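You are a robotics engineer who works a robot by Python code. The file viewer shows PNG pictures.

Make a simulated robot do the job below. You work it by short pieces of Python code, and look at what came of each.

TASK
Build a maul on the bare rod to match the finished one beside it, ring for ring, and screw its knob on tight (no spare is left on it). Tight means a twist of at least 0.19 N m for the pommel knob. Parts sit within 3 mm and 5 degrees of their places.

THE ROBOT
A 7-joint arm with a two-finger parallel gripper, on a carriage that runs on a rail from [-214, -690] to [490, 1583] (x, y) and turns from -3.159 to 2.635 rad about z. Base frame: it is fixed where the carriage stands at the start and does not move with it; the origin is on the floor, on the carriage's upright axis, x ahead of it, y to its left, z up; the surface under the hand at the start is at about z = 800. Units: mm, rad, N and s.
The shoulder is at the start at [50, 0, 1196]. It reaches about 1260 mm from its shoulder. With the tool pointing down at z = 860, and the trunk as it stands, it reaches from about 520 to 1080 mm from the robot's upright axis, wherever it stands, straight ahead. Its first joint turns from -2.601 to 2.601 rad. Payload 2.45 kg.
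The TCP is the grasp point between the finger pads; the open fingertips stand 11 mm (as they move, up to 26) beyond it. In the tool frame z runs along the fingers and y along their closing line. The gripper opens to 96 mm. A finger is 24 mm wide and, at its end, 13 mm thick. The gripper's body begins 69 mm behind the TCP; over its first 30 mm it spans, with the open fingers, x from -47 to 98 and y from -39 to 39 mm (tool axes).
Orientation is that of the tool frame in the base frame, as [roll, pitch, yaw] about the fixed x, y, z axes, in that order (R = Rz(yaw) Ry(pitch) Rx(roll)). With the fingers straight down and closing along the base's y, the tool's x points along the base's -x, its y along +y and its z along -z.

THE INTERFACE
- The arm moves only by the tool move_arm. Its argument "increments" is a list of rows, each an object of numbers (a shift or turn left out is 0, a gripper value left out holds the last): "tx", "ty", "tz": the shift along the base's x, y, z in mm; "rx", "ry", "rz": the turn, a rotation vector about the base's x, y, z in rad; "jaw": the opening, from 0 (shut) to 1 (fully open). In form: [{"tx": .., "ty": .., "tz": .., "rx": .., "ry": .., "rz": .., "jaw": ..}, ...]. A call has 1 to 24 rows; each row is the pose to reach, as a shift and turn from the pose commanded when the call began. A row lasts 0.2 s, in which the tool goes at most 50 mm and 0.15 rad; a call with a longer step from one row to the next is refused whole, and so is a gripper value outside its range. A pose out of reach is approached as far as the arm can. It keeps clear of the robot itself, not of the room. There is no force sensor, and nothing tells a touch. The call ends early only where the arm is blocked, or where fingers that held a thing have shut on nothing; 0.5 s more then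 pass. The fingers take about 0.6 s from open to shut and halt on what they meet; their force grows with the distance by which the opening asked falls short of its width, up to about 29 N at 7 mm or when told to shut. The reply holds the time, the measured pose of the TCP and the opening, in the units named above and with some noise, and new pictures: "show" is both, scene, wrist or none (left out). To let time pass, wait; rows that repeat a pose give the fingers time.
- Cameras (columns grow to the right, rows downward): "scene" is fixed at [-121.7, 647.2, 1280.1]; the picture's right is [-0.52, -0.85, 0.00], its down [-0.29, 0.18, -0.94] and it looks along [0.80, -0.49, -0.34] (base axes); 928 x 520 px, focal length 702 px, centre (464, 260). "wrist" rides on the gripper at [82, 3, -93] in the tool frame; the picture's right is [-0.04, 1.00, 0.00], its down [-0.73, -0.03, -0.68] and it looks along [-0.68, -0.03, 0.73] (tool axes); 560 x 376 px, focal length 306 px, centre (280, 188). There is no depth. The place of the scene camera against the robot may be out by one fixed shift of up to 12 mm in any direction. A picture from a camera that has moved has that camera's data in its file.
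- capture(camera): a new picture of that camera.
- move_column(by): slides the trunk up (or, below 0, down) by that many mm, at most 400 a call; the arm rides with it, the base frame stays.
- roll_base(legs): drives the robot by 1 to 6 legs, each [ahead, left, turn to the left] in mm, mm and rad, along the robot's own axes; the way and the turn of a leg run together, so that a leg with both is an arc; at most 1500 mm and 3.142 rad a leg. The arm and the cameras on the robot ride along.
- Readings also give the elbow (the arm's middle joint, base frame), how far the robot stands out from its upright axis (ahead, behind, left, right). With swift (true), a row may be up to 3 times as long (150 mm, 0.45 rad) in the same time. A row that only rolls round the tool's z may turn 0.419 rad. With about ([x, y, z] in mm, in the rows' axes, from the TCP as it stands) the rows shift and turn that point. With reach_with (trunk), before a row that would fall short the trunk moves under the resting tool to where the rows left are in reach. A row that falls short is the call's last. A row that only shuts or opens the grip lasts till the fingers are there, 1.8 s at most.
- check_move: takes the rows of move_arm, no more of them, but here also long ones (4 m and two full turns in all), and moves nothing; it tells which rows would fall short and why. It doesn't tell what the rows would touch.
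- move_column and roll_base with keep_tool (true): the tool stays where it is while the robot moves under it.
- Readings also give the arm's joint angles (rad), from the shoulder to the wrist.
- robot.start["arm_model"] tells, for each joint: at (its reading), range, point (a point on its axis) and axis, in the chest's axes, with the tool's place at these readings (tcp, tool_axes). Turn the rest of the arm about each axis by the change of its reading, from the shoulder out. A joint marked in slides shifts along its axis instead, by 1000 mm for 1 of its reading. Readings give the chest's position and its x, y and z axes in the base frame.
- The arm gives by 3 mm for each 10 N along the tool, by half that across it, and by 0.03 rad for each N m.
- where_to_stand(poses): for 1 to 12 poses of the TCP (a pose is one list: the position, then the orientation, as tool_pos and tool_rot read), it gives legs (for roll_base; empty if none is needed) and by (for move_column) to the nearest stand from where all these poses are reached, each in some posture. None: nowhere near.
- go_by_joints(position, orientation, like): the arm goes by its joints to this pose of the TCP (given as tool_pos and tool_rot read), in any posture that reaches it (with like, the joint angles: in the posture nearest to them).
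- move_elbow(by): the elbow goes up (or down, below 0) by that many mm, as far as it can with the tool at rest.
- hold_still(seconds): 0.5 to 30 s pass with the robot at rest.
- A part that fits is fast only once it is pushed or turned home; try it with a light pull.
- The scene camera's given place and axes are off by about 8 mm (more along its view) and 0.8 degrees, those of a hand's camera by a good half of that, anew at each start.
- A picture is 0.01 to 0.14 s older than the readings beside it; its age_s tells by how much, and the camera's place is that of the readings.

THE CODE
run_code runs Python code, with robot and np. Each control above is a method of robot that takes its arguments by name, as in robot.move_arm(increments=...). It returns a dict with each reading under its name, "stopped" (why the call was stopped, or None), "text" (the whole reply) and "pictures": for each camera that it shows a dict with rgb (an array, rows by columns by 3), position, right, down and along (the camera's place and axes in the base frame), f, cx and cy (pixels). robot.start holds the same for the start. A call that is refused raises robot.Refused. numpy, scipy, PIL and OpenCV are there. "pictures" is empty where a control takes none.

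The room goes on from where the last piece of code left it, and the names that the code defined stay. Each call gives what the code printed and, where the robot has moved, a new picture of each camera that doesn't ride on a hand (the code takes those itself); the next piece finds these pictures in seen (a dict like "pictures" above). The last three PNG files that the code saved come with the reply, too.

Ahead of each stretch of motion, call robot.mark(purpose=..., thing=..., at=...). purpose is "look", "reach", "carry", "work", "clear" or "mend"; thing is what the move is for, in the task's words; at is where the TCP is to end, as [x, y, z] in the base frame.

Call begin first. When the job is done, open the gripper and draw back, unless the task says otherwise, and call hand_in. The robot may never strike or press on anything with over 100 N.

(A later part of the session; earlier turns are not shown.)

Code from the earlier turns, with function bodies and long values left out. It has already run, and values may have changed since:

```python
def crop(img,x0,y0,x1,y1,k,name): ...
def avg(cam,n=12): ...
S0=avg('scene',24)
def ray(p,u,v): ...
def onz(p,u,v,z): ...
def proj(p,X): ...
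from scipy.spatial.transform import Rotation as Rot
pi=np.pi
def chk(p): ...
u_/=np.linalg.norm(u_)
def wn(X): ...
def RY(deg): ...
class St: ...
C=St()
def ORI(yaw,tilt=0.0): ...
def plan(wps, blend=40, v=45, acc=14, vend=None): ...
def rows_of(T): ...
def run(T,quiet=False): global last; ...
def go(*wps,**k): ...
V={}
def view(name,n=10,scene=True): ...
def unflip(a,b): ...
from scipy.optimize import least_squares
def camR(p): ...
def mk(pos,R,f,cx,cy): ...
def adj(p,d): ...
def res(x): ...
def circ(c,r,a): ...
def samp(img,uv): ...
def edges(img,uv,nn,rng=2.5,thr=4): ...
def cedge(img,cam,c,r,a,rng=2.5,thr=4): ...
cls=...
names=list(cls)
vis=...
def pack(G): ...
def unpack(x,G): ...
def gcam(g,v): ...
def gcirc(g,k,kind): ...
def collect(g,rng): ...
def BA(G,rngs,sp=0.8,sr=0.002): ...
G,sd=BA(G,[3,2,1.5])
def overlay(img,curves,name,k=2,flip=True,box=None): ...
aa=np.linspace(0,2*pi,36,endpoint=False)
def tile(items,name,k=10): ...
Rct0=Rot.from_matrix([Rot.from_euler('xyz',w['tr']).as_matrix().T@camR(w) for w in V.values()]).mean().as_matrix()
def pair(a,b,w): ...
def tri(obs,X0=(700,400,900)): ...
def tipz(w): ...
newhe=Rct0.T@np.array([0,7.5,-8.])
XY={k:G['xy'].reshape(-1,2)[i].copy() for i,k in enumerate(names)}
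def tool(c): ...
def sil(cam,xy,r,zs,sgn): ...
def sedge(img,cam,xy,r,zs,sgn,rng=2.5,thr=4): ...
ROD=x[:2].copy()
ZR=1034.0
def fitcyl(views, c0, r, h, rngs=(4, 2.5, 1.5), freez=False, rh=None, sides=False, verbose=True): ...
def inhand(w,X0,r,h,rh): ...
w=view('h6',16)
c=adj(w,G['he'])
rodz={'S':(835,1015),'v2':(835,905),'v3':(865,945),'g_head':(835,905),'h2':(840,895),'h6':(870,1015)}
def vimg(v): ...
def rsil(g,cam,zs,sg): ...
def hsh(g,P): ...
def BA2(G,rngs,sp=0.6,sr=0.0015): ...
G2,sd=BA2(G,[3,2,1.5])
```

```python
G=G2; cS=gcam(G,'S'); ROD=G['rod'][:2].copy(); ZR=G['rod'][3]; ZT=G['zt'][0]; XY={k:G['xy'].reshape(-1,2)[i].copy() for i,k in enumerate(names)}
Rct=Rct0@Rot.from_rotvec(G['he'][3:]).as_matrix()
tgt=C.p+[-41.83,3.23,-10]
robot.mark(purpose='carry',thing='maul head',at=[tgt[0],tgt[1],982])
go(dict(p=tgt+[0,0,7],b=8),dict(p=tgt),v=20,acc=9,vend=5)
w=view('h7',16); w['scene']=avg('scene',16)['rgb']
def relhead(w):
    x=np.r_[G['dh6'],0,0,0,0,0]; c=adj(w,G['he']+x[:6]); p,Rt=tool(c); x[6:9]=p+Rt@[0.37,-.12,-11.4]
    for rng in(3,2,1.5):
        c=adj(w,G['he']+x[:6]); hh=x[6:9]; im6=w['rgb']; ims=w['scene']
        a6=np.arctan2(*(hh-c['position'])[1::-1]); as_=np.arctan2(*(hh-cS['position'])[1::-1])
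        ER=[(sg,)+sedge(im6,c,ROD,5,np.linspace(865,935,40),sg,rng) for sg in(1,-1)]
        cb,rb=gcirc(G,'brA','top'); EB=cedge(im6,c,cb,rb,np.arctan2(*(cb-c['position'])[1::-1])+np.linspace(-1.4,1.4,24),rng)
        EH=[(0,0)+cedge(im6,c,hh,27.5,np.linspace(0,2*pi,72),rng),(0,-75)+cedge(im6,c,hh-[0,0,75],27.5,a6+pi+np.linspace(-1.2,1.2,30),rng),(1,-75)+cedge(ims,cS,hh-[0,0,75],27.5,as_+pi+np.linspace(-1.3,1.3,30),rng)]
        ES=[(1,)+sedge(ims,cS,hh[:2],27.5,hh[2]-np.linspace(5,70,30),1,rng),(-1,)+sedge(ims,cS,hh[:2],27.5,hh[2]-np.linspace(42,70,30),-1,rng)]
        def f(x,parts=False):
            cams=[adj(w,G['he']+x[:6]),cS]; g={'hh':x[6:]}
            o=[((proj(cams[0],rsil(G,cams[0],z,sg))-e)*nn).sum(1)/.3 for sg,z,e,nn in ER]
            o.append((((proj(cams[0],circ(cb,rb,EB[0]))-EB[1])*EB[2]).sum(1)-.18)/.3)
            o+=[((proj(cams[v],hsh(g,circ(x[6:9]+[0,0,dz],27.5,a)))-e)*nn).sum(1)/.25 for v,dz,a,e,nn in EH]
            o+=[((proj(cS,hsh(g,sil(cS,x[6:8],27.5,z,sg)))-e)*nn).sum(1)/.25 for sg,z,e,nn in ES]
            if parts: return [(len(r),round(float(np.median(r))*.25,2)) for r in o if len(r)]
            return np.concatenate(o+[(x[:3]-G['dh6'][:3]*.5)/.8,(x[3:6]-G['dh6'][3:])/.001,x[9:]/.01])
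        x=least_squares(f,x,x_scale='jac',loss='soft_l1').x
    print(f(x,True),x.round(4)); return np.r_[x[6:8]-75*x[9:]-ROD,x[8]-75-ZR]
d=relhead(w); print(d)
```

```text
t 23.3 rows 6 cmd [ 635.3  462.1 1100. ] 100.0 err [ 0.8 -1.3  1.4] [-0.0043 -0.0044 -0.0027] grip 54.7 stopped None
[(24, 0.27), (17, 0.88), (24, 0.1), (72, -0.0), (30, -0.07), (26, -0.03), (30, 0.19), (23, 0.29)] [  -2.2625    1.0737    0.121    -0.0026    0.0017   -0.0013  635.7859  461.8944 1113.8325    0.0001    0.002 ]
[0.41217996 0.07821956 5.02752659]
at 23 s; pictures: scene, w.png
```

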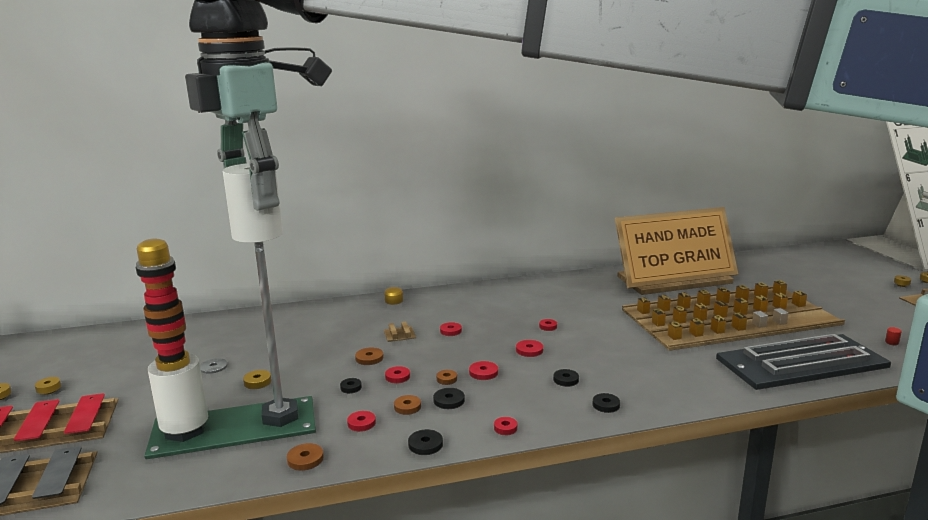

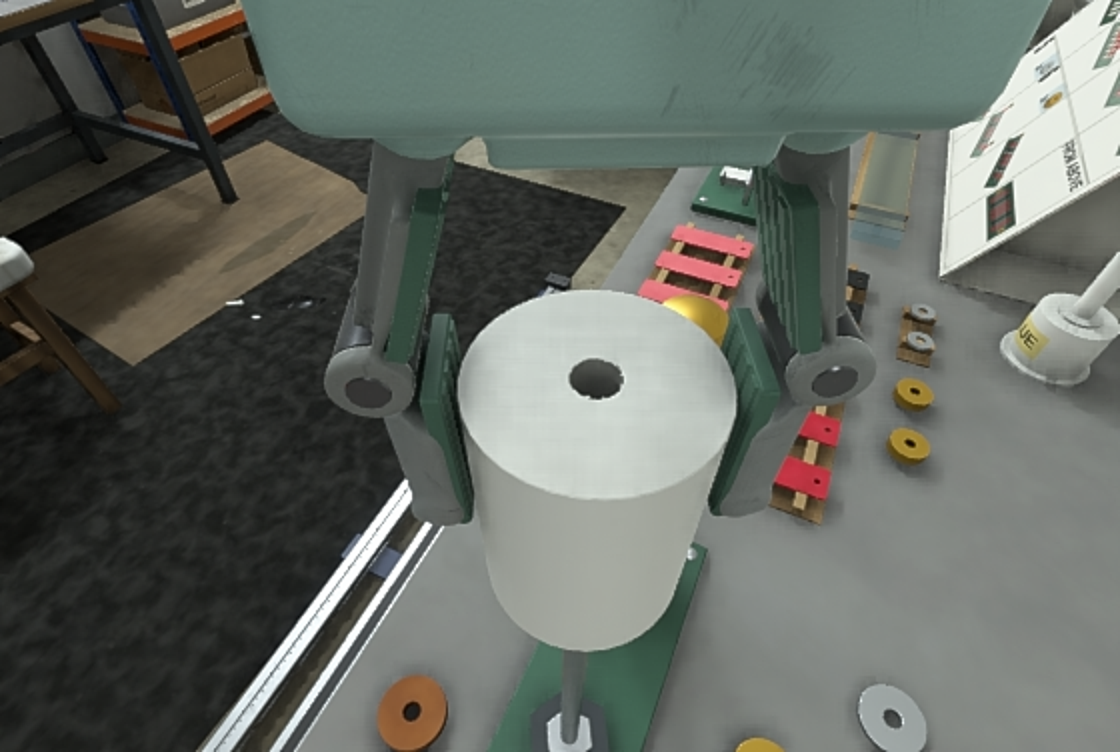

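```python
robot.mark(purpose='carry',thing='maul head',at=[C.p[0],C.p[1],982])
go(dict(p=C.p+[-0.2,-0.05,-14]),v=4,acc=4)
w=view('h8',10); w['scene']=avg('scene',10)['rgb']; print(inhand(w,[0.3,-.1,-11.3],27.5,75,5.3)); print(relhead(w))
```

```text
t 24.7 rows 5 cmd [ 635.1  462.  1086. ] 100.0 err [-0.4 -1.   1.9] [-0.0043 -0.0044 -0.0027] grip 54.7 stopped None
fit [ 633.74  460.57 1099.87] 151 0.19
[  0.4101753   -0.08224243 -11.36416644]
[(32, 0.09), (18, 0.06), (24, 0.02), (72, 0.0), (30, -0.05), (24, 0.0), (30, 0.08), (28, 0.17)] [  -0.9074    1.2       0.3475   -0.001     0.0024   -0.0012  634.1574  461.9777 1100.3667   -0.0002    0.0013]
[-1.18911307  0.20919482 -8.43830184]
at 25 s; pictures: scene, w.png
```

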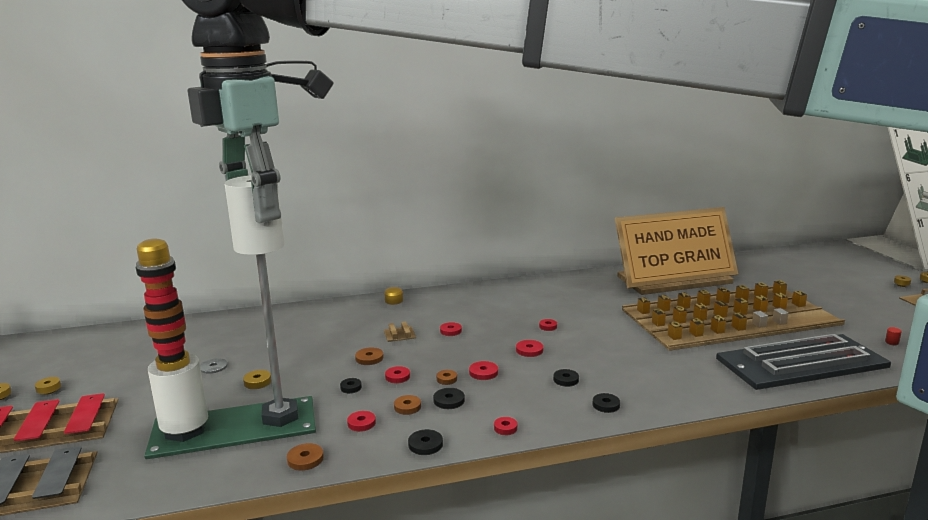

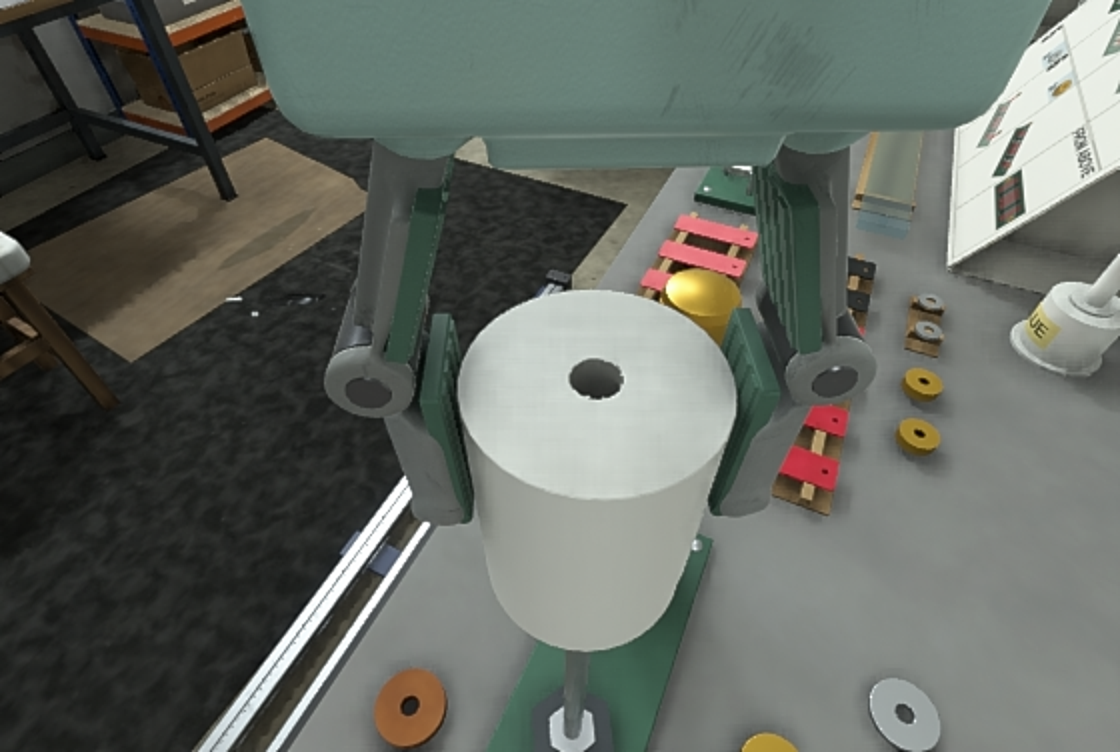

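```python
robot.mark(purpose='carry',thing='maul head',at=[C.p[0],C.p[1],978])
go(dict(p=[C.p[0]+0.4,C.p[1],977]),v=16,acc=7)
w=view('h9',12); w['scene']=avg('scene',10)['rgb']; print(inhand(w,[0.3,-.1,-11.3],27.5,75,None))
```

```text
t 26.8 rows 9 cmd [635.5 462.  977. ] 100.0 err [ 0.2 -1.7  1.2] [-0.0048 -0.0014 -0.0027] grip 54.7 stopped None
fit [634.39 458.62 990.45] 89 0.32
[  0.59660369   0.40242157 -11.9041387 ]
at 27 s; pictures: scene, w.png
```

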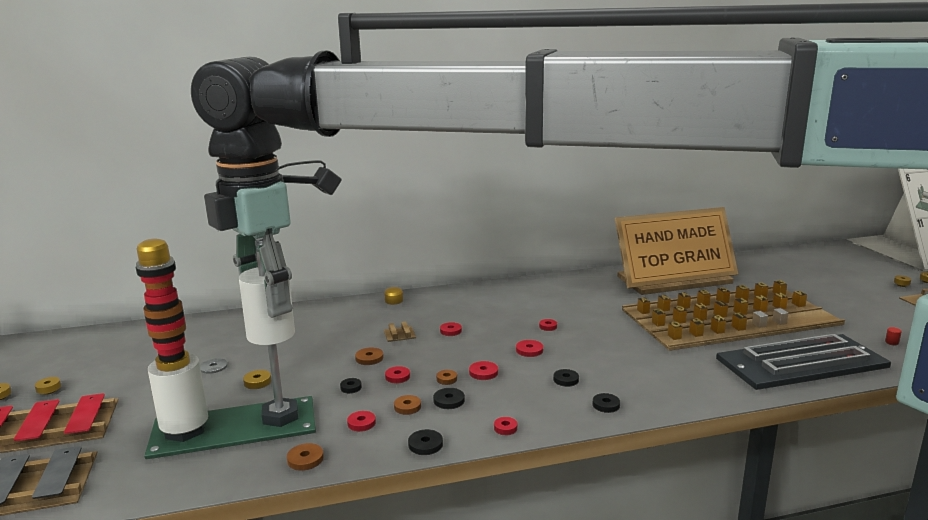

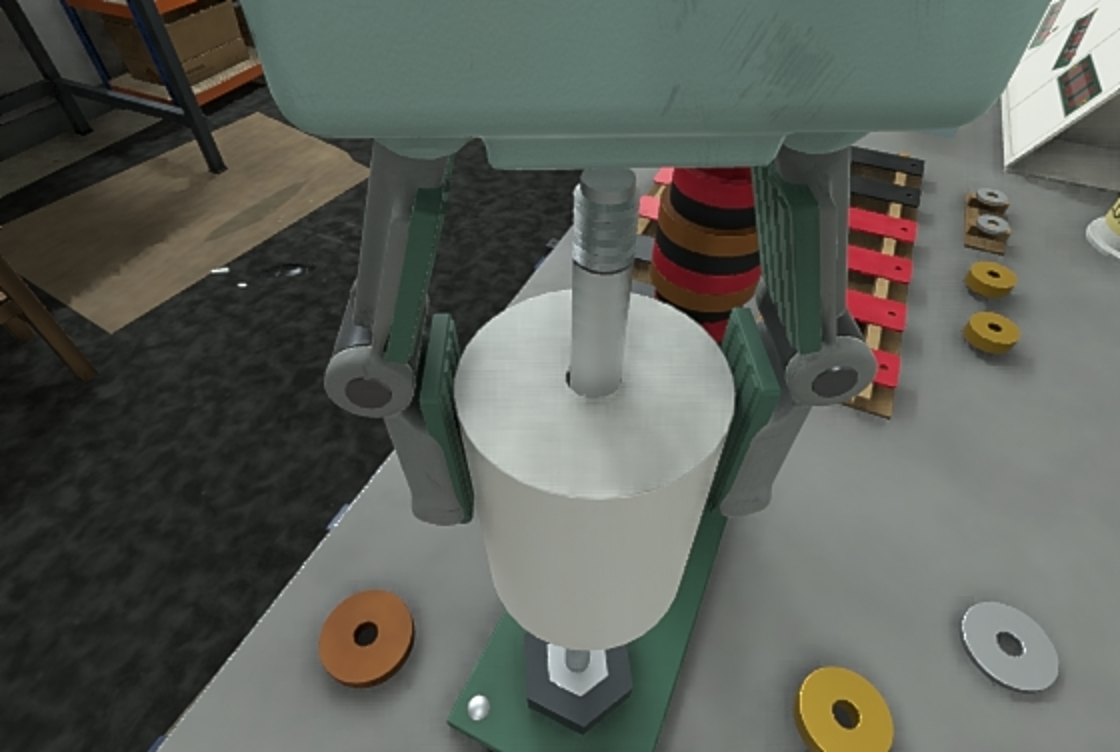

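```python
RAD={k:[14,17,20,18,19.5,27.5][cls[k]] for k in cls}; HT={k:8. for k in cls}; HT['brass']=10.; HT['washer']=3.
order=['brass','kC','rB','rA','kD','brD','rD','kA','brA','kE','rC','rG','brC','rE','kB']
def clearance(k,yaw,left,extra=10):
    Rt=ORI(yaw).as_matrix()[:2,:2]; m=99
    for o in left:
        if o==k: continue
        q=np.abs(Rt.T@(XY[o]-XY[k])); y0=RAD[k]; y1=RAD[k]+extra/2+13
        m=min(m,np.hypot(max(q[0]-12.5,0),max(y0-q[1],q[1]-y1,0))-RAD[o])
    return m
left=[k for k in names if k!='head']
for k in order:
    print(k,XY[k].round(1),[(y,round(clearance(k,y,left))) for y in(70,85,100,115,130)]); left.remove(k)
OFF=np.array([-0.4,-1.0,2.0])
robot.mark(purpose='clear',thing='maul head',at=[642,424,990])
back=ORI(100).as_matrix()[:,0]
T0=np.array([np.r_[C.p,100,0,62]]); C.w=62
T=plan([dict(p=C.p+back*42+[0,0,10])],v=25,acc=10)
run(np.vstack([T0]))
crop(avg('scene',4)['rgb'],110,180,370,480,3,'c1.png')
```

```text
brass [744.4 458.6] [(70, 41), (85, 35), (100, 33), (115, 35), (130, 34)]
kC [659.4 358.4] [(70, 30), (85, 32), (100, 33), (115, 26), (130, 19)]
rB [467.8 241.4] [(70, 42), (85, 40), (100, 42), (115, 41), (130, 40)]
rA [573.4 381.1] [(70, 30), (85, 35), (100, 34), (115, 29), (130, 21)]
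kD [517.3 107.8] [(70, 23), (85, 25), (100, 24), (115, 23), (130, 27)]
brD [722.4 302.8] [(70, 16), (85, 15), (100, 17), (115, 15), (130, 18)]
rD [595.4 188.9] [(70, 29), (85, 28), (100, 22), (115, 15), (130, 6)]
kA [491.7 337.2] [(70, 30), (85, 30), (100, 29), (115, 33), (130, 41)]
brA [541.8 463.9] [(70, 99), (85, 99), (100, 99), (115, 99), (130, 99)]
kE [440.3 106.7] [(70, 99), (85, 99), (100, 99), (115, 99), (130, 99)]
rC [651.1 293. ] [(70, 28), (85, 26), (100, 22), (115, 17), (130, 18)]
rG [661.  25.] [(70, 34), (85, 39), (100, 46), (115, 53), (130, 53)]
brC [607.8 240.5] [(70, 2), (85, 0), (100, 4), (115, 11), (130, 18)]
rE [733.6 159.1] [(70, 84), (85, 79), (100, 78), (115, 80), (130, 78)]
kB [559.2 265.8] [(70, 28), (85, 24), (100, 19), (115, 11), (130, 1)]
t 27.3 rows 1 cmd [635.5 462.  977. ] 100.0 err [ 0.3 -1.8  1.3] [-0.0048 -0.0014 -0.0027] grip 61.4 stopped None
at 27 s; pictures: scene, c1.png
```

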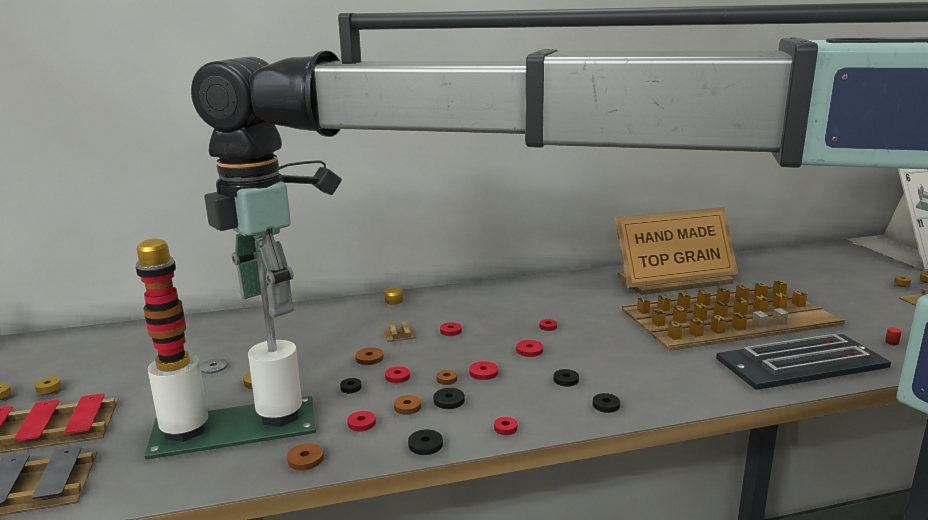

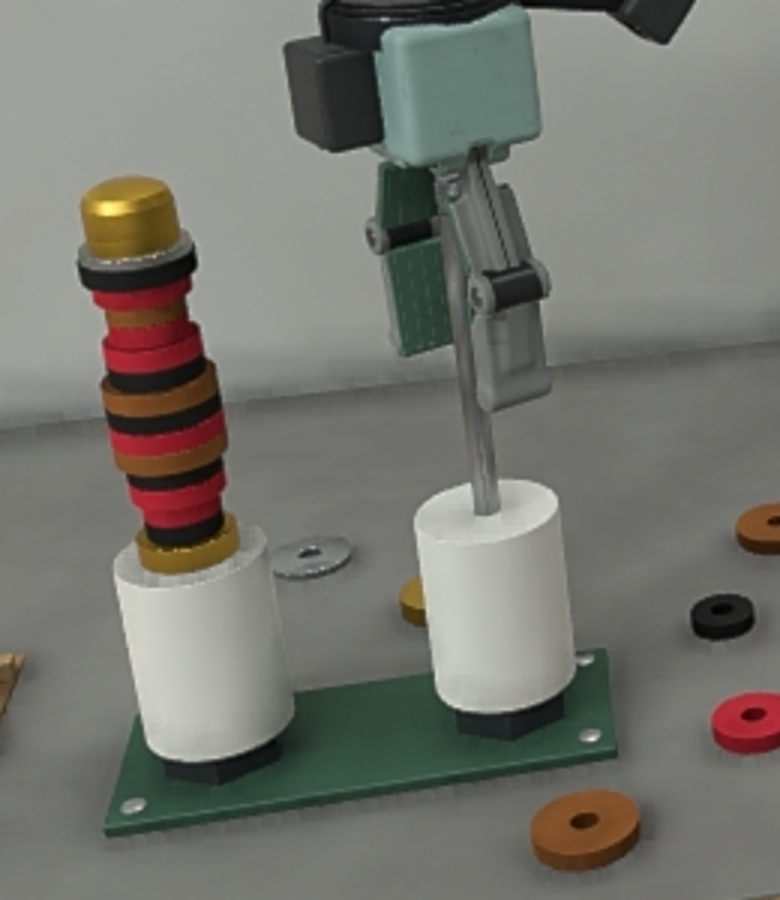

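```python
MOD=ROD+110*u_; SH=np.array([17.2,-104,1195.5]); stack=[(ZT+20,ZT+95,27.5)]
def obst():
    P=[]
    for z in np.arange(ZT,ZR-4,4): P.append([*ROD,z,5])
    P.append([*ROD,ZR-4,5]); A=np.linspace(0,2*pi,24,endpoint=False)
    for xy,st in((ROD,stack),(MOD,[(ZT+20,ZT+95,27.5),(ZT+95,ZT+221,20),(ZT+221,ZT+243,16.5)])):
        for z0,z1,r in st:
            for z in np.linspace(z0,z1,int((z1-z0)/8)+2): P+=[[xy[0]+r*np.cos(a),xy[1]+r*np.sin(a),z,0] for a in A]
    return np.array(P)
def boxd(q,lo,hi): 
    d=np.maximum(np.array(lo)-q,q-np.array(hi)); return np.linalg.norm(np.maximum(d,0),axis=1)+np.minimum(d.max(1),0)
def clear(T,held=None,verbose=True):
    O=obst(); T=np.vstack([np.r_[C.p,C.yaw,C.tilt,C.w],T]); best={}
    for i in range(len(T)-1):
        for f in(.25,.5,.75,1):
            q=T[i]*(1-f)+T[i+1]*f; Rt=ORI(q[3],q[4]).as_matrix(); p=q[:3]+OFF; w=max(q[5],2*held if held else 0); Q=(O[:,:3]-p)@Rt; Qa=Q.copy(); Qa[:,1]=abs(Qa[:,1])
            wr=p-217*Rt[:,2]; e=(SH-wr)/np.linalg.norm(SH-wr); t=np.clip((O[:,:3]-wr)@e,0,900)
            D={'finger':np.minimum(boxd(Qa,[-12.5,w/2,-20],[12.5,w/2+14,tipz(w)]),boxd(Qa,[-16,min(w/2,14),-69],[16,max(w/2+20,36),-12])),
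               'body':boxd(Q,[-47,-39,-180],[38,39,-68]),'cam':boxd(Q,[30,-20,-130],[108,35,-82]),
               'wrist':np.linalg.norm(O[:,:3]-wr,axis=1)-54,'boom':np.linalg.norm(O[:,:3]-wr-t[:,None]*e,axis=1)-np.where(t<250,43,58)}
            if held: D['held']=np.maximum(np.hypot(Q[:,0],Q[:,1])-held,abs(Q[:,2]-22)-6)
            for k,d in D.items():
                m=(d-O[:,3]).min()
                if m<best.get(k,(1e9,))[0]: best[k]=(round(float(m),1),i)
    if verbose: print('clear',best)
    return min(v[0] for v in best.values())
def ringpos(k,w):
    c=adj(w,G['he']); p,Rt=tool(c)
    X=fitcyl([(w['rgb'],c)],np.r_[XY[k],ZT+HT[k]],RAD[k],HT[k]-.1,(6,4,2.5,1.5),freez=True,rh=5.4)
    return X-p,Rt
k='brass'; wo=2*RAD[k]+10
hov=np.r_[XY[k],ZT+HT[k]+6+tipz(wo)]-OFF
T=plan([dict(p=C.p+back*48+[0,0,12],b=25),dict(p=[hov[0],hov[1]-28,988],w=wo,b=35),dict(p=hov+[0,0,50],b=30),dict(p=hov)],v=40,acc=12,vend=9)
print(T.round()); assert clear(T)>8
robot.mark(purpose='reach',thing='brass ring',at=(hov-[0,0,14]).tolist())
run(T); w=view('b1'); d,Rt=ringpos(k,w); print(d, np.r_[XY[k],ZT+HT[k]]-d-C.p)
```

```text
[[637. 454. 979. 100.   0.  62.]
 [640. 435. 984. 100.   0.  62.]
 [663. 418. 989. 100.   0.  59.]
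 [701. 424. 988. 100.   0.  53.]
 [737. 433. 979. 100.   0.  47.]
 [745. 444. 943. 100.   0.  46.]
 [745. 454. 906. 100.   0.  46.]
 [745. 459. 876. 100.   0.  46.]
 [745. 460. 854. 100.   0.  46.]
 [745. 460. 841. 100.   0.  46.]
 [745. 460. 836. 100.   0.  46.]]
clear {'finger': (8.6, 0), 'body': (12.7, 0), 'cam': (40.4, 0), 'wrist': (53.0, 10), 'boom': (30.9, 10)}
t 29.9 rows 11 cmd [744.8 459.6 836.3] 100.0 err [ 1.1 -1.3  0.4] [-0.005  -0.0003 -0.0037] grip 47.0 stopped None
fit [743.21 459.62 808.01] 141 0.1
[ -0.43621579  -0.22861702 -30.9028359 ] [ 0.03621579 -0.77138298  2.73145119]
at 30 s; pictures: scene, w.png
```

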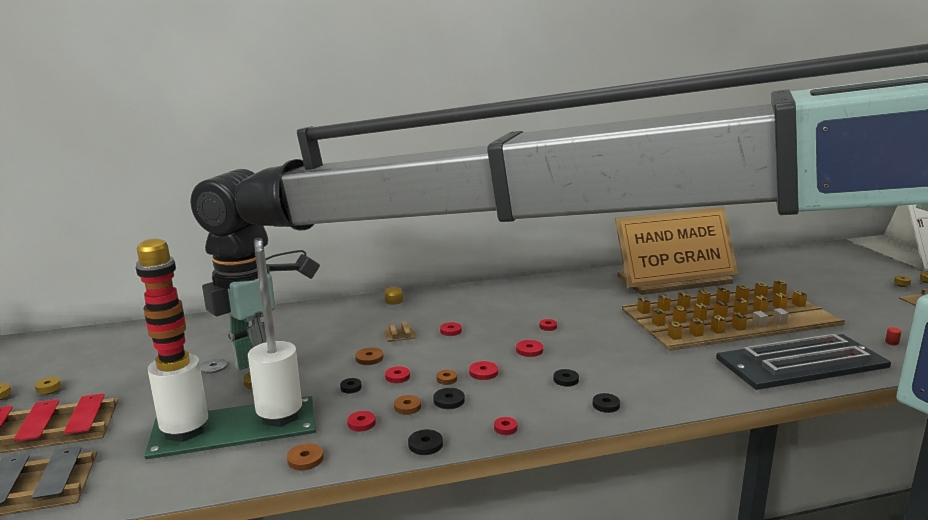

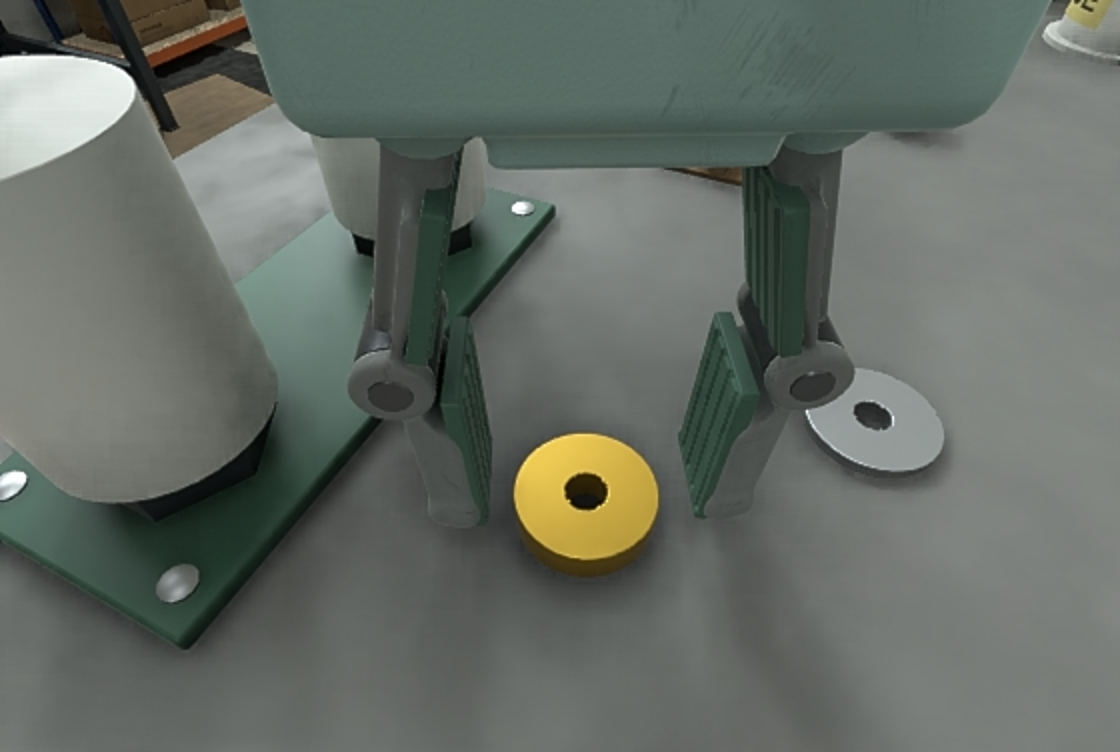

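```python
tc=mk([0,0,0],Rct,305.5,280,188)
print(pair(unflip(693,518),unflip(489,525),47.0),pair(unflip(678,438),unflip(492,443),47.0),101+tipz(47))
def grasp(k,d,gap=1.5,sq=3.5):
    D=2*RAD[k]; tgt=C.p+d+[0,0,tipz(D)+gap-HT[k]]
    robot.mark(purpose='reach',thing=NAME(k),at=tgt.tolist())
    T=plan([dict(p=tgt,w=D+6)],v=10,acc=7,vend=5)
    T=np.vstack([T,np.r_[tgt,C.yaw,C.tilt,D+1.5],np.r_[tgt,C.yaw,C.tilt,D-sq]]); run(T)
def NAME(k):
    if k in('brass','washer'): return {'brass':'brass ring','washer':'steel washer'}[k]
    return ['small','middle','large'][cls[k]]+' '+{'b':'brown','r':'red','k':'black'}[k[0]]+' ring'
grasp(k,d); w=view('b2'); H=inhand(w,[0,0,16.7],18,9.9,5.4); print(H)
```

```text
(array([-70.25, -10.29, 125.94]), array([-0.  , -0.11,  0.  ,  0.11])) (array([-92.15, -10.28, 124.34]), array([ 0.  ,  0.07, -0.  , -0.07])) 125.04274287109457
t 31.6 rows 5 cmd [744.4 459.3 822.1] 100.0 err [ 0.8 -0.1  4.2] [-0.0031  0.0001 -0.0027] grip 36.0 stopped None
fit [742.02 458.21 808.21] 146 0.1
[-0.72016456  0.0398119  19.10118825]
at 32 s; pictures: scene, w.png
```

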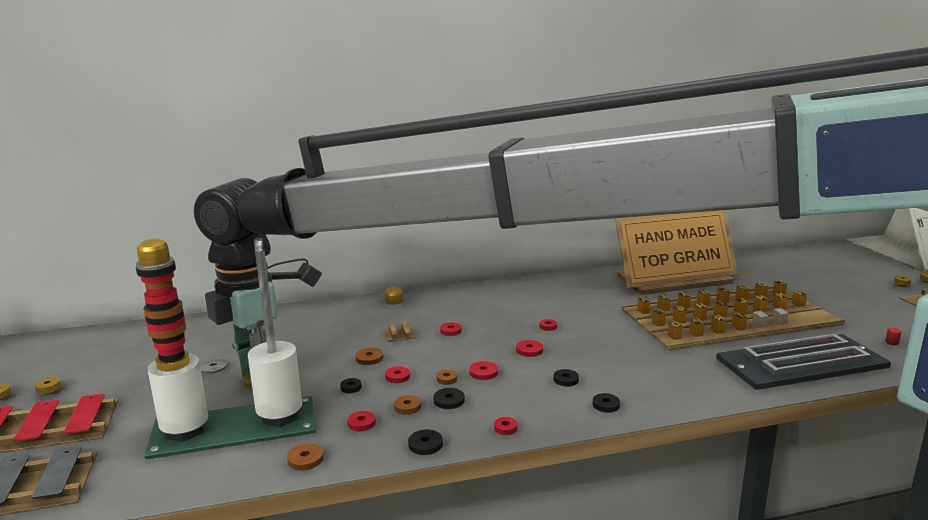

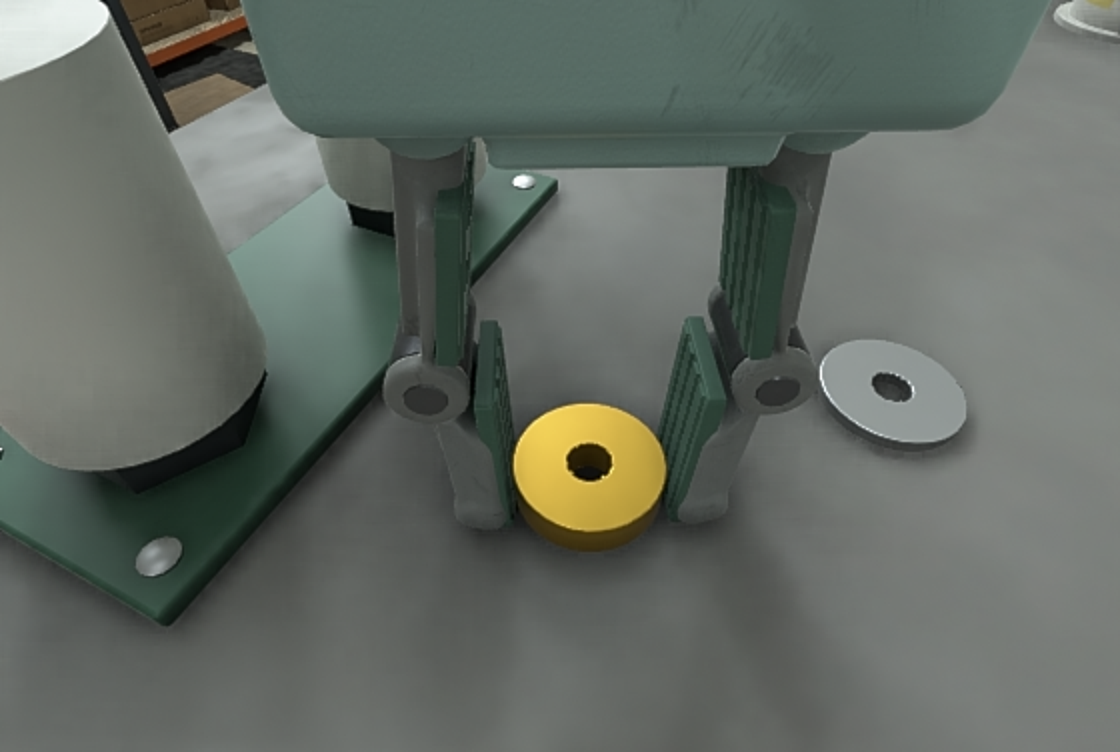

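```python
TIPX=3.9
def hoverpos(k,H,gap=4.0,yaw=100,tilt=0):
    Rt=ORI(yaw,tilt).as_matrix(); return np.r_[ROD,ZR+gap+HT[k]]-Rt@H-OFFR
OFFR=np.array([-0.3,-0.1,2.6])
hv=hoverpos(k,H)
T=plan([dict(p=C.p+[0,0,60]),dict(p=[C.p[0]-18,C.p[1],hv[2]+22],b=50),dict(p=hv+[0,0,22],b=18),dict(p=hv)],v=42,acc=12,vend=6)
print(T.round()); clear(T[:-3],18)
robot.mark(purpose='carry',thing=NAME(k),at=[hv[0],hv[1],980])
run(T); w=view('b3',16); w['scene']=avg('scene',12)['rgb']; H=inhand(w,H,18,9.9,5.4); print(H)
tile([(w['scene'],(200,100,340,280))],'c1.png',6)
```

```text
[[ 744.  459.  830.  100.    0.   32.]
 [ 744.  459.  849.  100.    0.   32.]
 [ 744.  459.  880.  100.    0.   32.]
 [ 741.  459.  919.  100.    0.   32.]
 [ 738.  459.  959.  100.    0.   32.]
 [ 734.  459.  998.  100.    0.   32.]
 [ 731.  459. 1038.  100.    0.   32.]
 [ 718.  460. 1072.  100.    0.   32.]
 [ 691.  460. 1086.  100.    0.   32.]
 [ 666.  460. 1086.  100.    0.   32.]
 [ 646.  461. 1085.  100.    0.   33.]
 [ 637.  461. 1076.  100.    0.   32.]
 [ 636.  461. 1067.  100.    0.   32.]
 [ 636.  461. 1064.  100.    0.   32.]]
clear {'finger': (27.7, 10), 'body': (40.0, 0), 'cam': (62.8, 0), 'wrist': (50.5, 0), 'boom': (26.1, 0), 'held': (24.4, 10)}
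t 34.8 rows 14 cmd [ 635.8  461.1 1064.3] 100.0 err [-0.2  0.7  1.5] [-0.0031  0.0001 -0.0027] grip 36.0 stopped None
fit [ 634.49  461.72 1048.33] 149 0.1
[-0.75646804  0.00114966 19.13273772]
at 35 s; pictures: scene, w.png, c1.png
```

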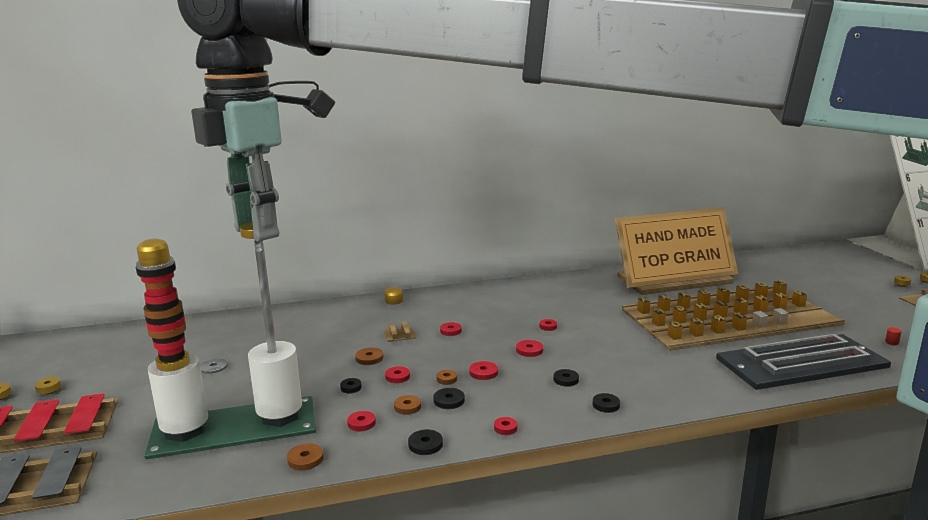

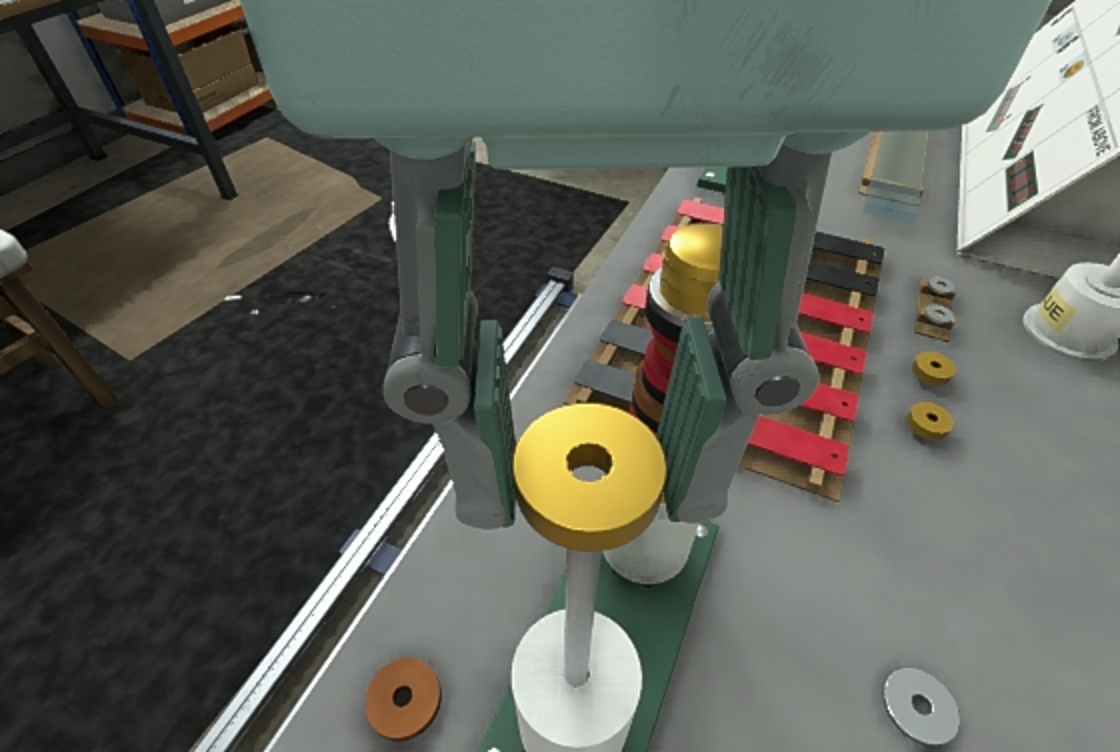

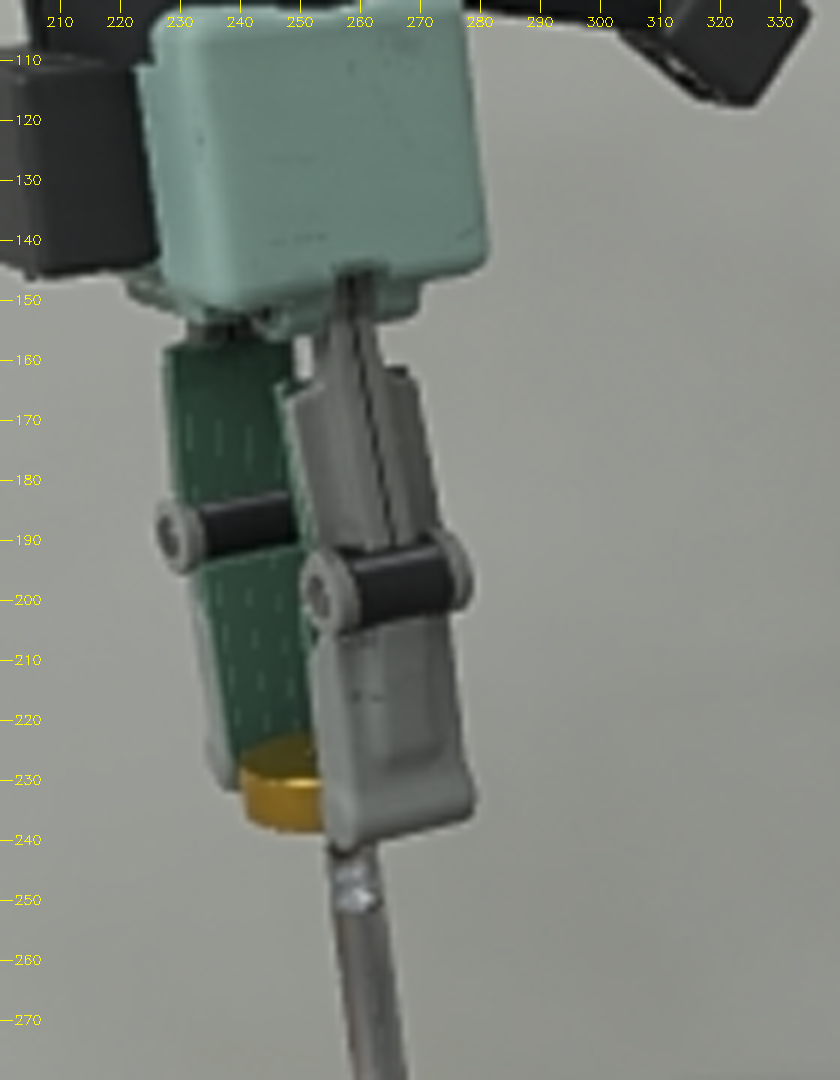

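```python
# static marks for the wrist camera at the rod
cb2=adj(V['b2'],G['he']); Xb=fitcyl([(V['b2']['rgb'],cb2)],np.r_[XY['brass'],ZT+10],18,9.9,(6,4,2.5,1.5),freez=True,rh=5.4)
cb2['position']=cb2['position']+np.r_[XY['brass'],ZT+10]-Xb
def fitcirc(views,x,rngs=(5,3,2,1.5),fix=()):
    x=np.array(x,float); x0=x.copy()
    for rng in rngs:
        E=[(c,)+cedge(im,c,x[:3],x[3],np.linspace(0,2*pi,60,endpoint=False),rng) for im,c in views]
        x=least_squares(lambda x:np.concatenate([((proj(c,circ(x[:3],x[3],a))-e)*nn).sum(1) for c,a,e,nn in E]+[[(x[i]-x0[i])*100 for i in fix]]),x,loss='soft_l1',f_scale=.3).x
    return x
WA=fitcirc([(V['b2']['rgb'],cb2),(V['v3']['rgb'],gcam(G,'v3')),(V['h6']['rgb'],gcam(G,'h6'))],np.r_[onz(cb2,*unflip(892,388),ZT+3),19.3]); print('washer',WA.round(2),ZT)
marks={'washer':WA,'brA':np.r_[XY['brA'],ZT+7.9,19.8]}
def relring(w,k,H,zlo,show=True):
    x=np.r_[-.5,1.0,0,-.001,.0015,-.0012]; r=RAD[k]; h=HT[k]; im=w['rgb']; ims=w['scene']; xp=x.copy()
    def cen(x): p,Rt=tool(adj(w,G['he']+x)); return p+Rt@H
    for rng in(4,2.5,1.5,1.2):
        c=adj(w,G['he']+x); X=cen(x); as_=np.arctan2(*(X-cS['position'])[1::-1])
        zhi=X[2]-h-r*1.9-12
        ER=[(sg,)+sedge(im,c,ROD,5,np.linspace(zlo,zhi,40),sg,rng) for sg in(1,-1)] if zhi>zlo+3 else []
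        EM=[(m,)+cedge(im,c,m[:3],m[3],np.arctan2(*(m[:3]-c['position'])[1::-1])+np.linspace(-1,1,24)*(3 if n=='washer' else 1.5),rng) for n,m in marks.items()]
        ES=sedge(ims,cS,X[:2],r,X[2]-np.linspace(1,h-1,10),1,min(rng,2.5))
        EB=cedge(ims,cS,X-[0,0,h],r,as_+pi-np.linspace(.55,1.35,10),min(rng,2.5))
        def f(x,parts=False):
            c=adj(w,G['he']+x); X=cen(x)
            o=[((proj(c,rsil(G,c,z,sg))-e)*nn).sum(1)/.3 for sg,z,e,nn in ER]
            o+=[((proj(c,circ(m[:3],m[3],a))-e)*nn).sum(1)/.6 for m,a,e,nn in EM]
            o.append((((proj(cS,sil(cS,X[:2],r,ES[0],1))-ES[1])*ES[2]).sum(1)-.18)/.3)
            o.append((((proj(cS,circ(X-[0,0,h],r,EB[0]))-EB[1])*EB[2]).sum(1)-.18)/.3)
            if parts: return [(len(q),round(float(np.median(q)),1)) for q in o if len(q)]
            return np.concatenate(o+[(x[:3]-xp[:3])/.8,(x[3:]-xp[3:])/.001])
        x=least_squares(f,x,x_scale='jac',loss='soft_l1').x
    X=cen(x); d=np.r_[X[:2]-ROD,X[2]-h-ZR]; w['cam']=adj(w,G['he']+x)
    print(f(x,True),x.round(4),'off',(tool(w['cam'])[0]-w['cp']).round(2),'d',d.round(2)); return d
d=relring(w,k,H,905)
```

```text
fit [742.02 458.21 808.2 ] 146 0.1
washer [823.65 498.07 802.8   18.91] 798.1163105922757
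[(39, 0.0), (39, -0.0), (24, -0.1), (24, 0.2), (8, 0.3), (10, 0.0)] [-0.7352  0.5894 -1.0931 -0.0023 -0.0002 -0.    ] off [-0.43 -0.01  4.55] d [-0.11  0.12  5.92]
at 35 s; pictures: none, as the robot has not moved
```

```python
def enter(k,H,d,depth=5.5):
    robot.mark(purpose='carry',thing=NAME(k),at=[C.p[0],C.p[1],float(relz(k,H))])
    go(dict(p=C.p-[d[0],d[1],min(d[2]*.5,2.5)],b=1),dict(p=C.p-[d[0],d[1],d[2]+depth]),v=3.5,acc=4)
    w=view('e_'+k,10); H2=inhand(w,H,RAD[k],HT[k]-.1,None); print('H',H2.round(2),'change',(H2-H).round(2))
    w['scene']=avg('scene',8)['rgb']; d2=relring(w,k,H,stack[-1][1]+12); return H2,d2
def relz(k,H): return max(977.,stack[-1][1]+3+max(H[2]+HT[k],tipz(2*RAD[k])+TIPX)-2.6)
H2,d2=enter(k,H,d)
```

```text
t 35.9 rows 4 cmd [ 635.9  460.9 1052.9] 100.0 err [ 1.1 -1.9  1.8] [-0.0031  0.0001 -0.0027] grip 36.0 stopped None
fit [ 636.25  459.79 1035.73] 101 0.09
H [-0.77 -0.02 19.15] change [-0.01 -0.02  0.02]
[(37, 0.4), (36, 0.2), (24, 0.1), (24, 0.0), (7, -0.1), (10, 0.0)] [ 0.7753  1.6972 -0.881  -0.0015 -0.0014 -0.0015] off [-0.21 -1.16  3.93] d [ 0.23 -1.13 -6.12]
at 36 s; pictures: scene, w.png
```

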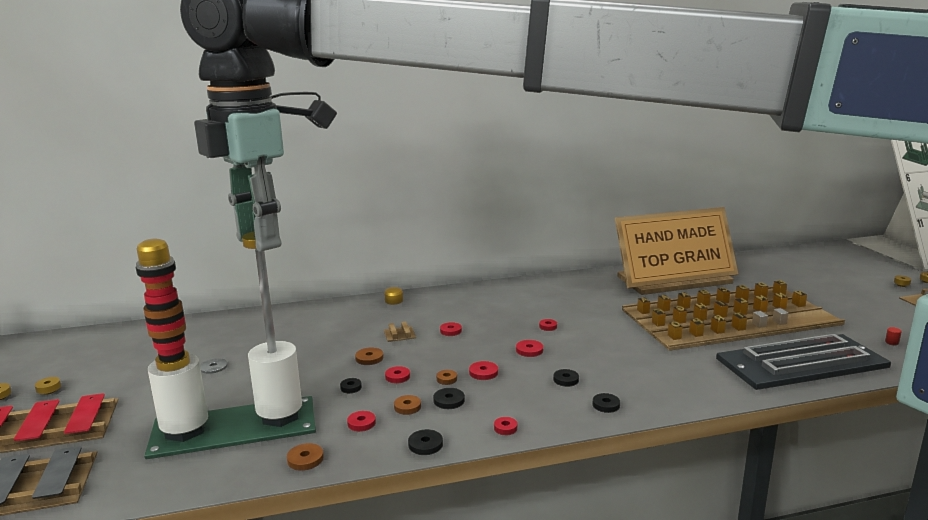

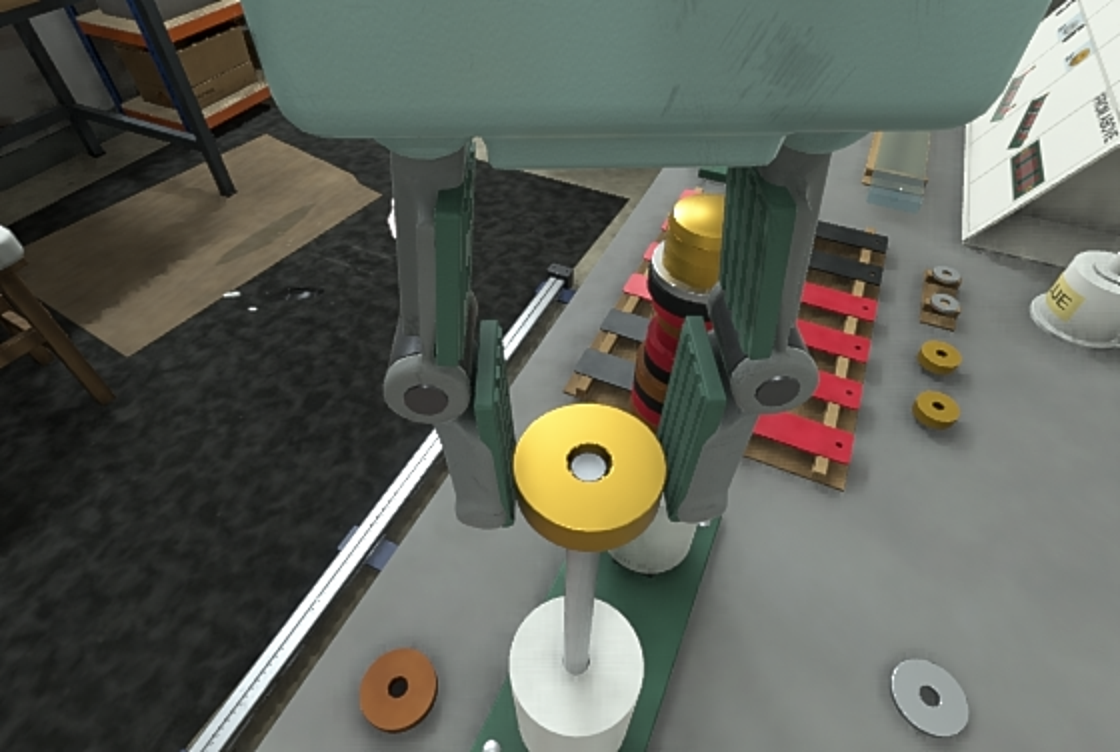

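```python
def lower(k,H,d2):
    z=relz(k,H); tgt=np.r_[C.p[:2]-0.5*d2[:2],z]
    robot.mark(purpose='carry',thing=NAME(k),at=tgt.tolist())
    T=plan([dict(p=tgt)],v=18,acc=8); T=np.vstack([T,np.r_[tgt,C.yaw,C.tilt,2*RAD[k]+9]]); run(T)
    stack.append((stack[-1][1],stack[-1][1]+HT[k],RAD[k]))
def reach(k,yaw=100,tilt=0,via=None,minc=7):
    wo=2*RAD[k]+10; Rt=ORI(yaw,tilt).as_matrix()
    hov=np.r_[XY[k],ZT+HT[k]+5]-Rt@[-1.5,0,tipz(wo)+TIPX]-OFF
    back=ORI(C.yaw).as_matrix()[:,0]
    wps=via or [dict(p=C.p+back*85+[0,0,10],b=28,w=max(wo,C.w))]
    T=plan(wps+[dict(p=hov+[0,0,45],b=45,w=wo,yaw=yaw,tilt=tilt),dict(p=hov)],v=45,acc=14,vend=9)
    assert clear(T)>minc
    t=robot.check_move(increments=rows_of(T))['text']; assert t.startswith('every'),t
    robot.mark(purpose='reach',thing=NAME(k),at=(hov-[0,0,HT[k]+4]).tolist())
    run(T); w=view('a_'+k,8,False); d,Rt=ringpos(k,w); print('ring from tcp',d.round(2),'off',(np.r_[XY[k],ZT+HT[k]]-d-C.p).round(2)); return d
def grasp(k,d,gap=1.2,sq=3.5):
    D=2*RAD[k]; Rt=ORI(C.yaw,C.tilt).as_matrix(); H=np.array([-1.5,0,tipz(D)+TIPX+gap+12*abs(np.sin(np.radians(C.tilt)))-HT[k]]); tgt=C.p+d-Rt@H
    robot.mark(purpose='reach',thing=NAME(k),at=tgt.tolist())
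    T=plan([dict(p=tgt,w=D+6)],v=10,acc=7,vend=5)
    T=np.vstack([T,np.r_[tgt,C.yaw,C.tilt,D+1.5],np.r_[tgt,C.yaw,C.tilt,D-sq]]); run(T)
    w=view('g_'+k,8,False); H2=inhand(w,H,RAD[k],HT[k]-.1,5.4); print('H wanted',H.round(2),'got',H2.round(2)); return H2
def stackpic(): crop(avg('scene',6)['rgb'],120,200,340,450,4,'c1.png')
lower(k,H,d2)
k='kC'; d=reach(k); stackpic()
```

```text
t 37.8 rows 8 cmd [635.8 461.5 977. ] 100.0 err [ 0.5 -3.1  2.2] [-0.0031  0.0001 -0.0027] grip 45.7 stopped None
clear {'finger': (8.9, 1), 'body': (12.5, 0), 'cam': (41.0, 0), 'wrist': (51.9, 8), 'boom': (62.9, 8)}
t 40.1 rows 9 cmd [660.  357.9 838.1] 100.0 err [-0.3 -0.1  0.7] [-0.0045 -0.0034 -0.0037] grip 39.8 stopped None
fit [659.15 358.19 805.4 ] 148 0.1
ring from tcp [ -0.13   1.5  -34.79] off [-0.53 -1.02  2.86]
at 40 s; pictures: scene, w.png, c1.png
```

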